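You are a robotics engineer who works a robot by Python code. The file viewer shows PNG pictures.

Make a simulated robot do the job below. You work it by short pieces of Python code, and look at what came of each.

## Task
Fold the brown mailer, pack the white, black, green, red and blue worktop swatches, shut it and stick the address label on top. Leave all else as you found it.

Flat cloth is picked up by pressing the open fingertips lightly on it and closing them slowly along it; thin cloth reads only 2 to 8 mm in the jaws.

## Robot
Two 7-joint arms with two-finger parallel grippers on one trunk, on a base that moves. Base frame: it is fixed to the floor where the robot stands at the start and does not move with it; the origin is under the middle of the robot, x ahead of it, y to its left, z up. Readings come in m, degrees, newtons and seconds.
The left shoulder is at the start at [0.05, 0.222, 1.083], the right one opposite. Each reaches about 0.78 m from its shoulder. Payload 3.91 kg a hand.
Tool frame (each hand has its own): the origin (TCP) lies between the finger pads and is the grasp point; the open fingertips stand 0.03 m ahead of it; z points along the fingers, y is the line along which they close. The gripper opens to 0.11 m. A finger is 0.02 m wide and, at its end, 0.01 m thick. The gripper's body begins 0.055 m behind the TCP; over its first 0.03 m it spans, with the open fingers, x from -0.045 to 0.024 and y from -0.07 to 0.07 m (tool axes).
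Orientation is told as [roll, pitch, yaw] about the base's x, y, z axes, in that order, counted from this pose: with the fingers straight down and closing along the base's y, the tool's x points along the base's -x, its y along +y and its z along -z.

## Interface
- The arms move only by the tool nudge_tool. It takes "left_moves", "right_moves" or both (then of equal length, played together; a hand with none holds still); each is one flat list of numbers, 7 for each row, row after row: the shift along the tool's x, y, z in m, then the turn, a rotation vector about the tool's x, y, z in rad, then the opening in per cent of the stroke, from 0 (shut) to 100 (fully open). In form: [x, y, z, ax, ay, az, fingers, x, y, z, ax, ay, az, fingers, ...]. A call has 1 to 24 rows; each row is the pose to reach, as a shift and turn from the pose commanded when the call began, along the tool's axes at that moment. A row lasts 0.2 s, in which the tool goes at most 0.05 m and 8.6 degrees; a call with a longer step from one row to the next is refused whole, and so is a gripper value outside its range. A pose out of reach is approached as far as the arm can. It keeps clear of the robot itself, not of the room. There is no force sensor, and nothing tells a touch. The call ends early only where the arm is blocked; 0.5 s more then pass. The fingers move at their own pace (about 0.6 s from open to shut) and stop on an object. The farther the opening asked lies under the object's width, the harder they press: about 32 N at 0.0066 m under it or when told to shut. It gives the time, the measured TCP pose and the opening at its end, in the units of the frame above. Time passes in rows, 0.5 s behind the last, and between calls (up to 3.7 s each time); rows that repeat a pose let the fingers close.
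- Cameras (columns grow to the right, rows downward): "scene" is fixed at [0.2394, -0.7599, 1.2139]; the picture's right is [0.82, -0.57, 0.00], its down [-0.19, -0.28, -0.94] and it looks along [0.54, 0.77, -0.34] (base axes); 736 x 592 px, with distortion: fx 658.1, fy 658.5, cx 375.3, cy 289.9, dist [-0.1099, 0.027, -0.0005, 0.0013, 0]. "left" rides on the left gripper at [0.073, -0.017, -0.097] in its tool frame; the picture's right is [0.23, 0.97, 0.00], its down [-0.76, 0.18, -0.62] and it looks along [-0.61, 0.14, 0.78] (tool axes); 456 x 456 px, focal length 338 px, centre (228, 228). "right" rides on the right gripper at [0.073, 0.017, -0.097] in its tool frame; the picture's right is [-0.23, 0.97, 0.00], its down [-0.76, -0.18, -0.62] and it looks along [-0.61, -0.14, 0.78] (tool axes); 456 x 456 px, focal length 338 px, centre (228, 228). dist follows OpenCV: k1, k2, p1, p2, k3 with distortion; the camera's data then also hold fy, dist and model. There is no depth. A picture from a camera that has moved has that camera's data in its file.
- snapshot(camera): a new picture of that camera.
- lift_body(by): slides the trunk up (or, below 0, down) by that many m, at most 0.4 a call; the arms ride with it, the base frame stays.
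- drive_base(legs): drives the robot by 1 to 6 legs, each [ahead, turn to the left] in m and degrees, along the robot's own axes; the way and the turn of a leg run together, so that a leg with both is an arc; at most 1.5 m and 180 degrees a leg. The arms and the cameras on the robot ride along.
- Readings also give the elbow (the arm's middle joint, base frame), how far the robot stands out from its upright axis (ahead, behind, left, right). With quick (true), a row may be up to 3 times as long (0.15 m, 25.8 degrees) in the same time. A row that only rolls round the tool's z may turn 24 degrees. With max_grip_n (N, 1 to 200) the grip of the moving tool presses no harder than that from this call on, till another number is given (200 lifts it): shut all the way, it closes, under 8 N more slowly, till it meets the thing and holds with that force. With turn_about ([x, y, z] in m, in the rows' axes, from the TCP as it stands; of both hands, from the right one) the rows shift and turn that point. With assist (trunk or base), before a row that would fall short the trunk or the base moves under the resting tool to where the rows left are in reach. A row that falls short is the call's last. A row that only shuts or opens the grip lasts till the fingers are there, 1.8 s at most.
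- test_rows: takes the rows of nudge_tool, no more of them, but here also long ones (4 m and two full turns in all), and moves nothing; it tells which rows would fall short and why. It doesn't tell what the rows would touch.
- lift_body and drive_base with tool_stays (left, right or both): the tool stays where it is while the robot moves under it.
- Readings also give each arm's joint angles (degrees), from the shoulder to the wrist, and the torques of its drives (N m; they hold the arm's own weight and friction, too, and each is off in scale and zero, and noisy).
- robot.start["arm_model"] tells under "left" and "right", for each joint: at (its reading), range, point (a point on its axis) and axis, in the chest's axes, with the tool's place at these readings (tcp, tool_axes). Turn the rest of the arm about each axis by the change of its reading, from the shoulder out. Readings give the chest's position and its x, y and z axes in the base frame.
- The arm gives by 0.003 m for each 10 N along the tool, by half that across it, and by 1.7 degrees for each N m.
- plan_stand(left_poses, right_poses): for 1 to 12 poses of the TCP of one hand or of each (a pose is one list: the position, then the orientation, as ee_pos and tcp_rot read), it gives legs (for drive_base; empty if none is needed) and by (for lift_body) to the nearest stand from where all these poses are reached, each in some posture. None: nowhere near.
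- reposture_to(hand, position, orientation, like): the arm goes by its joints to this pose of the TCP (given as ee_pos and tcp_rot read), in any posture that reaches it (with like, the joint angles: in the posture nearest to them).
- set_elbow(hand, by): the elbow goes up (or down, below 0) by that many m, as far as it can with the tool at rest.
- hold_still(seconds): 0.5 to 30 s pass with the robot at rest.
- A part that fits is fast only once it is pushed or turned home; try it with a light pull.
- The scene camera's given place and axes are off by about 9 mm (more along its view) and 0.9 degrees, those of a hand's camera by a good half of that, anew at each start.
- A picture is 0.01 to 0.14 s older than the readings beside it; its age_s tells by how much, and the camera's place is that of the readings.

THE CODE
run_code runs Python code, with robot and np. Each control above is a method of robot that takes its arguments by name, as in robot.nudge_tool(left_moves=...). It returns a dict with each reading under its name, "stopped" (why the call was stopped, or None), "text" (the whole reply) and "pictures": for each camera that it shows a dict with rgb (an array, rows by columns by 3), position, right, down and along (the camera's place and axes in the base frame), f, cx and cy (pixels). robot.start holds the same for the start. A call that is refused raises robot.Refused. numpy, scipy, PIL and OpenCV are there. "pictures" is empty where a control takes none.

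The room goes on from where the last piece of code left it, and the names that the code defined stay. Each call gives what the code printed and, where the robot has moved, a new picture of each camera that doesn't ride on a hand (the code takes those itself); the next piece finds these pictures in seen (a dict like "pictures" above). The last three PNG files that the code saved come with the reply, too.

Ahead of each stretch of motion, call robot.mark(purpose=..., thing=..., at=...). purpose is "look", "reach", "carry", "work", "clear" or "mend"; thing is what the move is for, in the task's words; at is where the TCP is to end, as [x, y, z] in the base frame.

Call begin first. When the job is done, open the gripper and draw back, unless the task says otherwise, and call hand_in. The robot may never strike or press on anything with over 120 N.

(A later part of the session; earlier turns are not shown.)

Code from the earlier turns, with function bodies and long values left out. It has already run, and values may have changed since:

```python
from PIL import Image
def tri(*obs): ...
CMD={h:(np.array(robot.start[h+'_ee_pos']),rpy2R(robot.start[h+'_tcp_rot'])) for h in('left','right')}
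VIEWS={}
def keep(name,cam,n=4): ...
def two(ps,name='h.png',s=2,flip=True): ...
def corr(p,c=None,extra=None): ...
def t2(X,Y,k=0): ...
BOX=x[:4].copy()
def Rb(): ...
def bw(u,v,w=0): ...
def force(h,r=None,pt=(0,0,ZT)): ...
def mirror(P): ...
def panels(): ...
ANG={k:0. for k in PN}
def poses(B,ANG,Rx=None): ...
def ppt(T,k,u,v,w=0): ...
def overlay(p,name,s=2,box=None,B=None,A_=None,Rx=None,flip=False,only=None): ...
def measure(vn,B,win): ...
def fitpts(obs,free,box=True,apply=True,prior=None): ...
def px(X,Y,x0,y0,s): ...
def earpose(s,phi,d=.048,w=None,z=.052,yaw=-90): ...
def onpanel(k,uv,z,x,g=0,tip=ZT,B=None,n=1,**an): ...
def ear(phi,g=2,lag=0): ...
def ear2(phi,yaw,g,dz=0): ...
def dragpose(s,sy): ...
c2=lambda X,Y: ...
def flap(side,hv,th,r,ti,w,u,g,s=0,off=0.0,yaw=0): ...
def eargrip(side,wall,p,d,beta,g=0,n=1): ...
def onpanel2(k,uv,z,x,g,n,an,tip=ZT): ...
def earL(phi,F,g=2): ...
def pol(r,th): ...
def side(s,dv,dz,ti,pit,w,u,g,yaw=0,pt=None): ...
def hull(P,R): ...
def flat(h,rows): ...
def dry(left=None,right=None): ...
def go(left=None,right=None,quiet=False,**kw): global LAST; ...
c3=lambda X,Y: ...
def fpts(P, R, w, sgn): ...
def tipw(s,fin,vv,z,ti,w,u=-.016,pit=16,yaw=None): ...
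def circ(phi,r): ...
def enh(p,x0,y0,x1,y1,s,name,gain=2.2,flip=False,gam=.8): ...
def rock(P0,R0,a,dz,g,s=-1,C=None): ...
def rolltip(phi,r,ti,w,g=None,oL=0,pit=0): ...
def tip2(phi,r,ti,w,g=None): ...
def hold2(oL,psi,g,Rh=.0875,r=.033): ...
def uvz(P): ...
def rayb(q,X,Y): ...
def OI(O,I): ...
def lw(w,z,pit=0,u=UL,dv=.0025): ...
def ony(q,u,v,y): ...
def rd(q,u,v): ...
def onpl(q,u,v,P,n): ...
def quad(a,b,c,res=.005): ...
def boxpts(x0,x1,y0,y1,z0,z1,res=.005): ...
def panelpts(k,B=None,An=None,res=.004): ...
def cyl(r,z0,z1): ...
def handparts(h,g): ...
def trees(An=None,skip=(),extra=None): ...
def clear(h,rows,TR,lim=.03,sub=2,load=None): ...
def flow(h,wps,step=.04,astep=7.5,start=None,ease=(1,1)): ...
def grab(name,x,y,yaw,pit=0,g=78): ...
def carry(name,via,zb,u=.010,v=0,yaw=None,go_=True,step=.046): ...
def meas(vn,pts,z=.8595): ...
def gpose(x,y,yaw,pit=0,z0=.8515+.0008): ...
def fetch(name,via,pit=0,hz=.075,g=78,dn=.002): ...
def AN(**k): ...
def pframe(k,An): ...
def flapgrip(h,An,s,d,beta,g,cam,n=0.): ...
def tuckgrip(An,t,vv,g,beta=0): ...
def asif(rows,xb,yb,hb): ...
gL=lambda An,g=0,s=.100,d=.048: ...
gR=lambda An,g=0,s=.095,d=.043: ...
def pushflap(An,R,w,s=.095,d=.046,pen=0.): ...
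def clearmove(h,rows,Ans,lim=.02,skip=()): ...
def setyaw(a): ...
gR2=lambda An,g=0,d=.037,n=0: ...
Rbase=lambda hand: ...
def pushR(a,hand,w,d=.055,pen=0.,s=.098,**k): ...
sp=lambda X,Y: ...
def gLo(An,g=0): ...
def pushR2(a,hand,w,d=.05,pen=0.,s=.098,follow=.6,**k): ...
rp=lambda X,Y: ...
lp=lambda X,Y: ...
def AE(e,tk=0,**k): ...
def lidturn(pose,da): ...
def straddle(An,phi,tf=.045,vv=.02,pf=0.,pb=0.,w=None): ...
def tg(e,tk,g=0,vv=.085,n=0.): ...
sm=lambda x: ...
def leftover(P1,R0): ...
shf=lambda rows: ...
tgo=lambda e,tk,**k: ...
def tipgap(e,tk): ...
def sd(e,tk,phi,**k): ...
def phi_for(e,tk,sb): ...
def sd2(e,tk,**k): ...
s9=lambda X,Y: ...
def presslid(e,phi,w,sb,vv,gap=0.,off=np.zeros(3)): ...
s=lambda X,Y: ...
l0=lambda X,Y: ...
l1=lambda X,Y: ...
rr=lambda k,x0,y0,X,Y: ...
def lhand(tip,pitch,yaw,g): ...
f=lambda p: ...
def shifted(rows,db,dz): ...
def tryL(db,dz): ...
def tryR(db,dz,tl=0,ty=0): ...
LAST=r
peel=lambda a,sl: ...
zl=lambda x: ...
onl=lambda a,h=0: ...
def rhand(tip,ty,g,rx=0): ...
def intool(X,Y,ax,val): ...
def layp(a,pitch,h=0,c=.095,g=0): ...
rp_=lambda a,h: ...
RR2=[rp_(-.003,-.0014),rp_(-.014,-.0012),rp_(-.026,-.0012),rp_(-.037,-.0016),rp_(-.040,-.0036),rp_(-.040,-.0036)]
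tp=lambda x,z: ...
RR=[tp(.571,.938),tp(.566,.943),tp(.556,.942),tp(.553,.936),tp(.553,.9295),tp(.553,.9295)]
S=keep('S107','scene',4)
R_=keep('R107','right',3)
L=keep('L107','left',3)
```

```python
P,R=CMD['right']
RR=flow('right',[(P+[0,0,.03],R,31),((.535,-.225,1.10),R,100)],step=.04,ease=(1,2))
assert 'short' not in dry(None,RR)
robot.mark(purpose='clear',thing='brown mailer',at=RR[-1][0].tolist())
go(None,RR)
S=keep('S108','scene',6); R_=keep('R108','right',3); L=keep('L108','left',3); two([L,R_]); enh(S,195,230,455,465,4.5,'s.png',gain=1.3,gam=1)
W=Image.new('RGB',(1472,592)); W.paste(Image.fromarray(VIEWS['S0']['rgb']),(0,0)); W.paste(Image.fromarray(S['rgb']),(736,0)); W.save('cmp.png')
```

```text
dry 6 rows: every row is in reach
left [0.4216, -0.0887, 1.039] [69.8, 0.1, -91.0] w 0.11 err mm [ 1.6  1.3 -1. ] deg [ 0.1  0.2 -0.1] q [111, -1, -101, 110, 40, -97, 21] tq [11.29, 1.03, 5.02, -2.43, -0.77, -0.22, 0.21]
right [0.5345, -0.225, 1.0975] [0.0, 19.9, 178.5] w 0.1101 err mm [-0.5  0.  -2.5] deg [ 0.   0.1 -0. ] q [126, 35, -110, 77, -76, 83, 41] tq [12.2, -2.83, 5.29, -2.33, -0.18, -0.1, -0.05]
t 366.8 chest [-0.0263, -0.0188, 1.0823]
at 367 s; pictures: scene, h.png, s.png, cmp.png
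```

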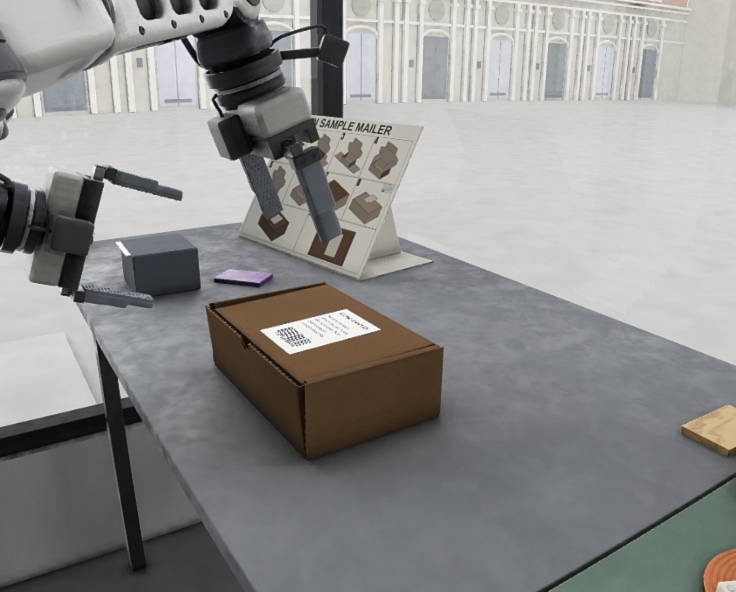

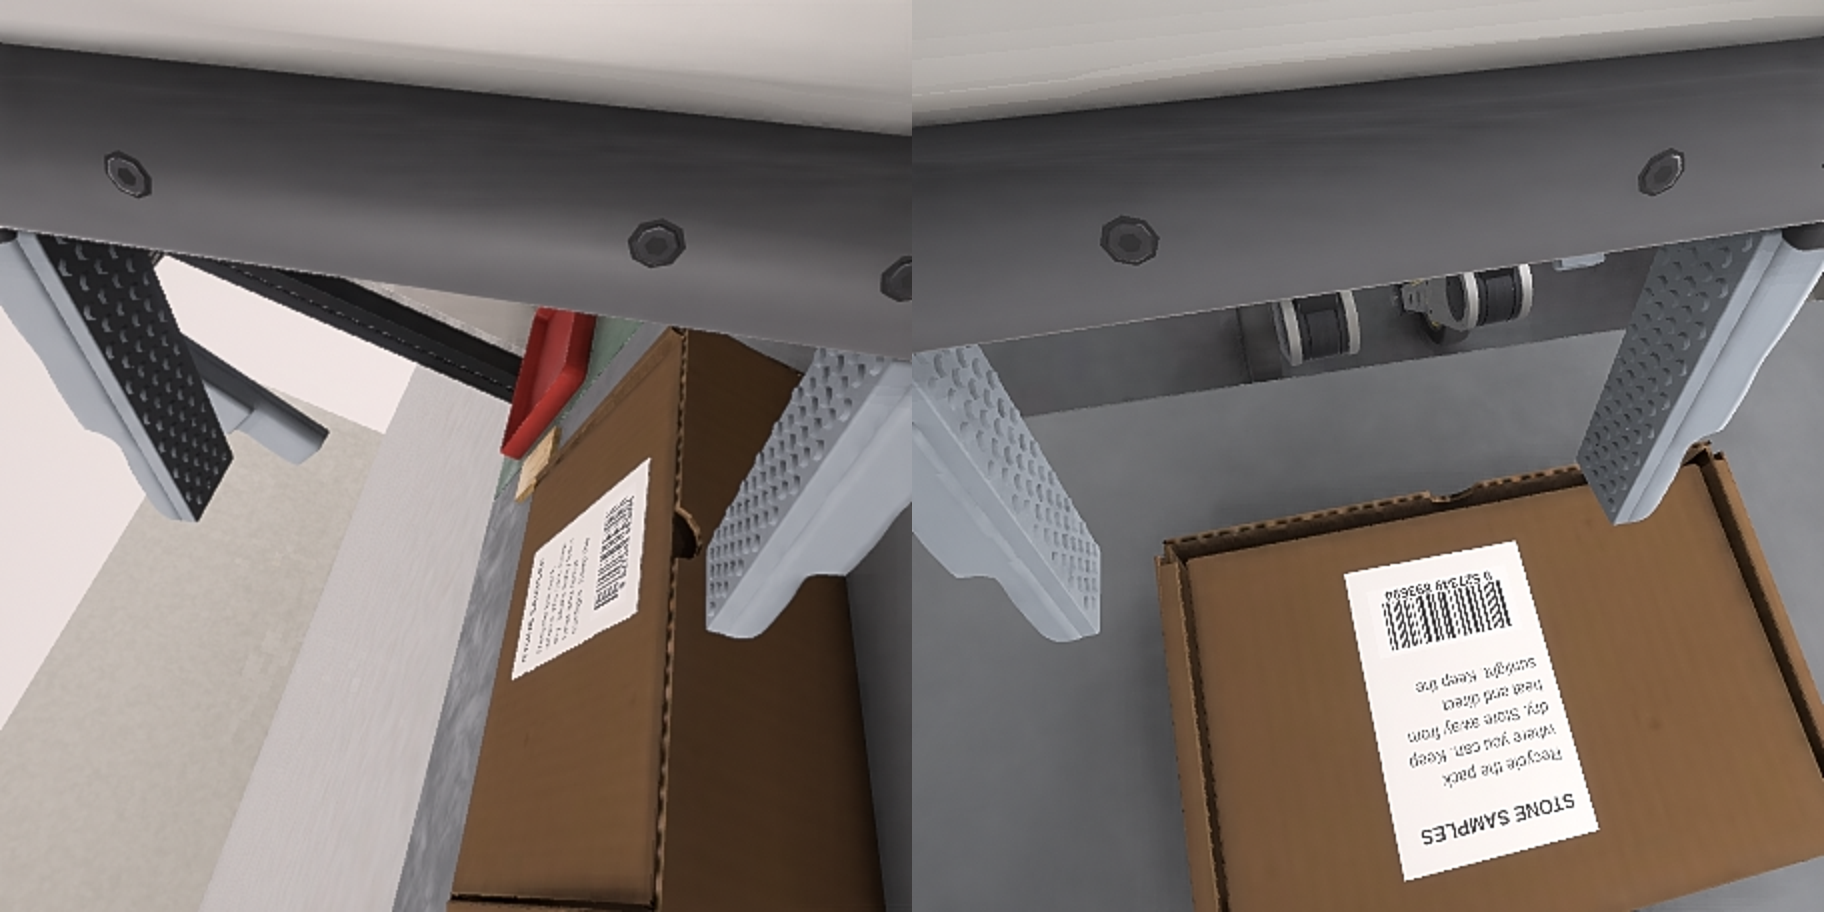

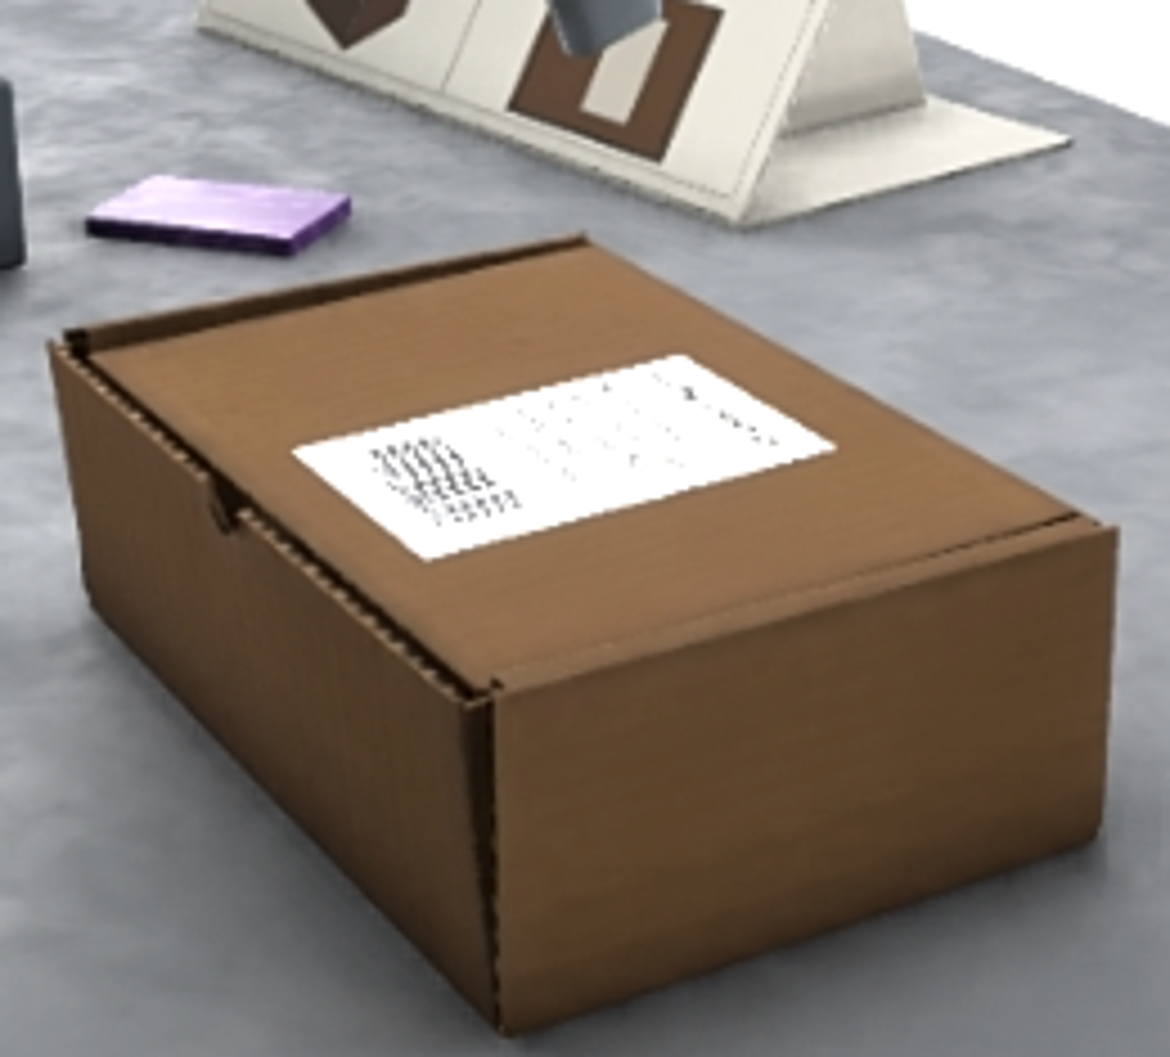

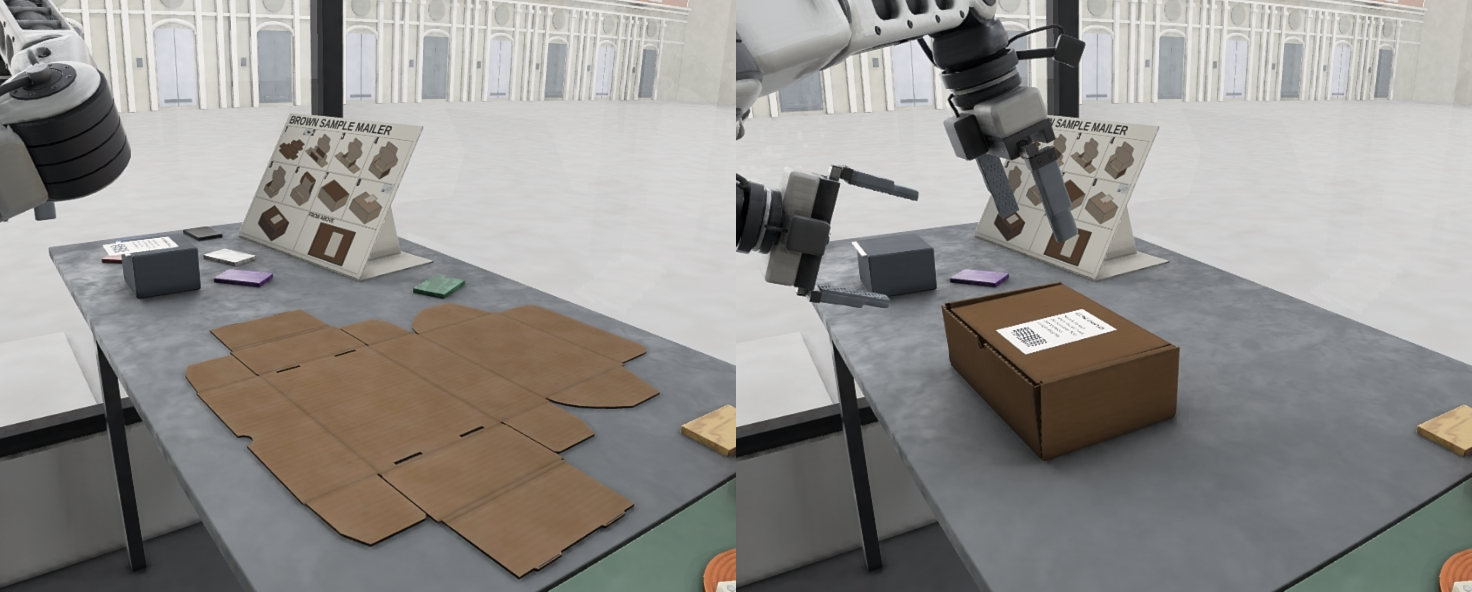

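```python
qS,qR,qL=[corr(VIEWS[k]) for k in('S108','R108','L108')]
s8=lambda X,Y: px(X,Y,195,230,4.5); r8=lambda X,Y:t2(X-912,Y)
obs=[('S108','F',(-.1639,.124,-.003),s8(49,343)),('S108','base',(-.0807,.1272,-.0015),s8(89,603)),('S108','base',(-.0807,-.130,-.0015),s8(505,1036)),('S108','base',(.0807,-.130,-.0015),s8(1100,836)),
('S108','F',(-.1639,-.127,-.003),s8(462,706)),('S108','oR',(-.082,-.2097,-.006),s8(499,703)),('S108','oR',(.082,-.2097,-.006),s8(1117,529)),('S108','lid',(.3234,.1162,-.003),s8(91,355)),('S108','lid',(.1633,.1162,-.003),s8(590,243)),
('R108','F',(-.1639,-.127,-.003),r8(1166,541)),('R108','oR',(-.082,-.2097,-.006),r8(1156,558)),('R108','lid',(.3234,-.119,-.003),r8(1187,561)),('R108','F',(-.1639,.124,-.003),r8(1710,440))]
BOX[0]-=.012; ANG.update(B=90,lid=92)
fitpts(obs,['F','B','lid'],apply=True)
C=[tri((qS,*s8(*a)),(qR,*r8(*b)),(qL,*t2(*c))) for a,b,c in[((291,450),(1517,541),(637,614)),((425,561),(1344,575),(651,458)),((837,447),(1405,881),(536,552)),((684,354),(1599,830),(511,680))]]
for X,res in C: print(X.round(4),res)
c=np.mean([X for X,_ in C],0); print('label centre in box frame',((c-bw(0,0,0))@Rb()).round(4))
enh(VIEWS['S108'],280,360,340,470,9,'s.png',gain=2.5)
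```

```text
{'F': np.float64(86.7), 'B': np.float64(90.1), 'lid': np.float64(92.3)} [ 0.5946 -0.1623  0.8545 -0.0347] yaw -1.99 res [-1.4 -1.1 -0.2  0.8  0.6  1.7 -1.3  1.8 -1.3 -1.5 -0.1  0.5  1.4  1.  -1.4 -0.1  0.8 -1.7  0.2 -0.4  1.9 -1.2 -1.3  0.  -2.3 -0.1]
[ 0.5342 -0.1419  0.9345] [0.0003, 0.0007, 0.0005]
[ 0.531  -0.2182  0.9342] [0.0003, 0.001, 0.0009]
[ 0.6437 -0.2227  0.9383] [0.0004, 0.0011, 0.0009]
[ 0.6473 -0.147   0.9382] [0.0004, 0.0005, 0.0003]
label centre in box frame [-0.0049 -0.0203  0.0818]
at 367 s; pictures: s.png
```

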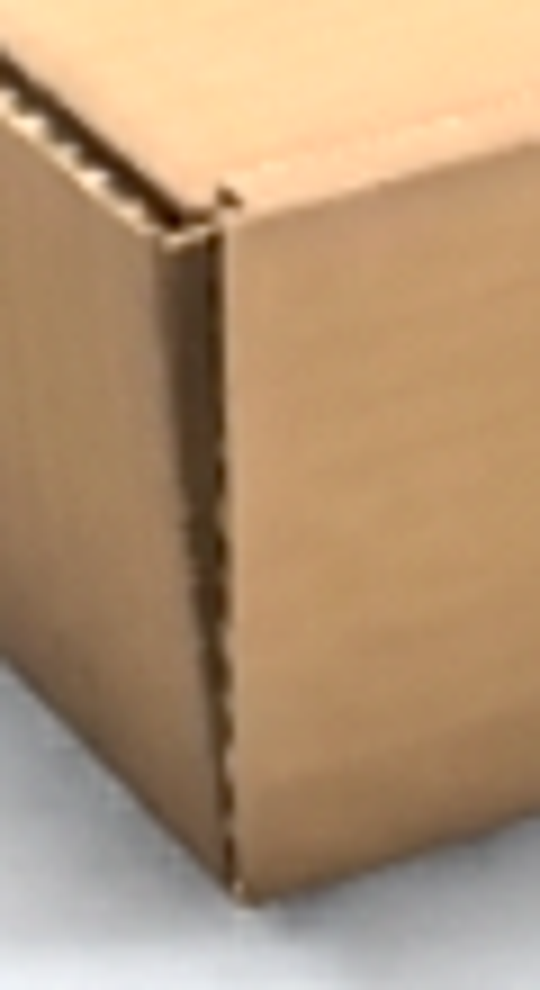

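Request:
hand_in()

```text
Handed in.
```

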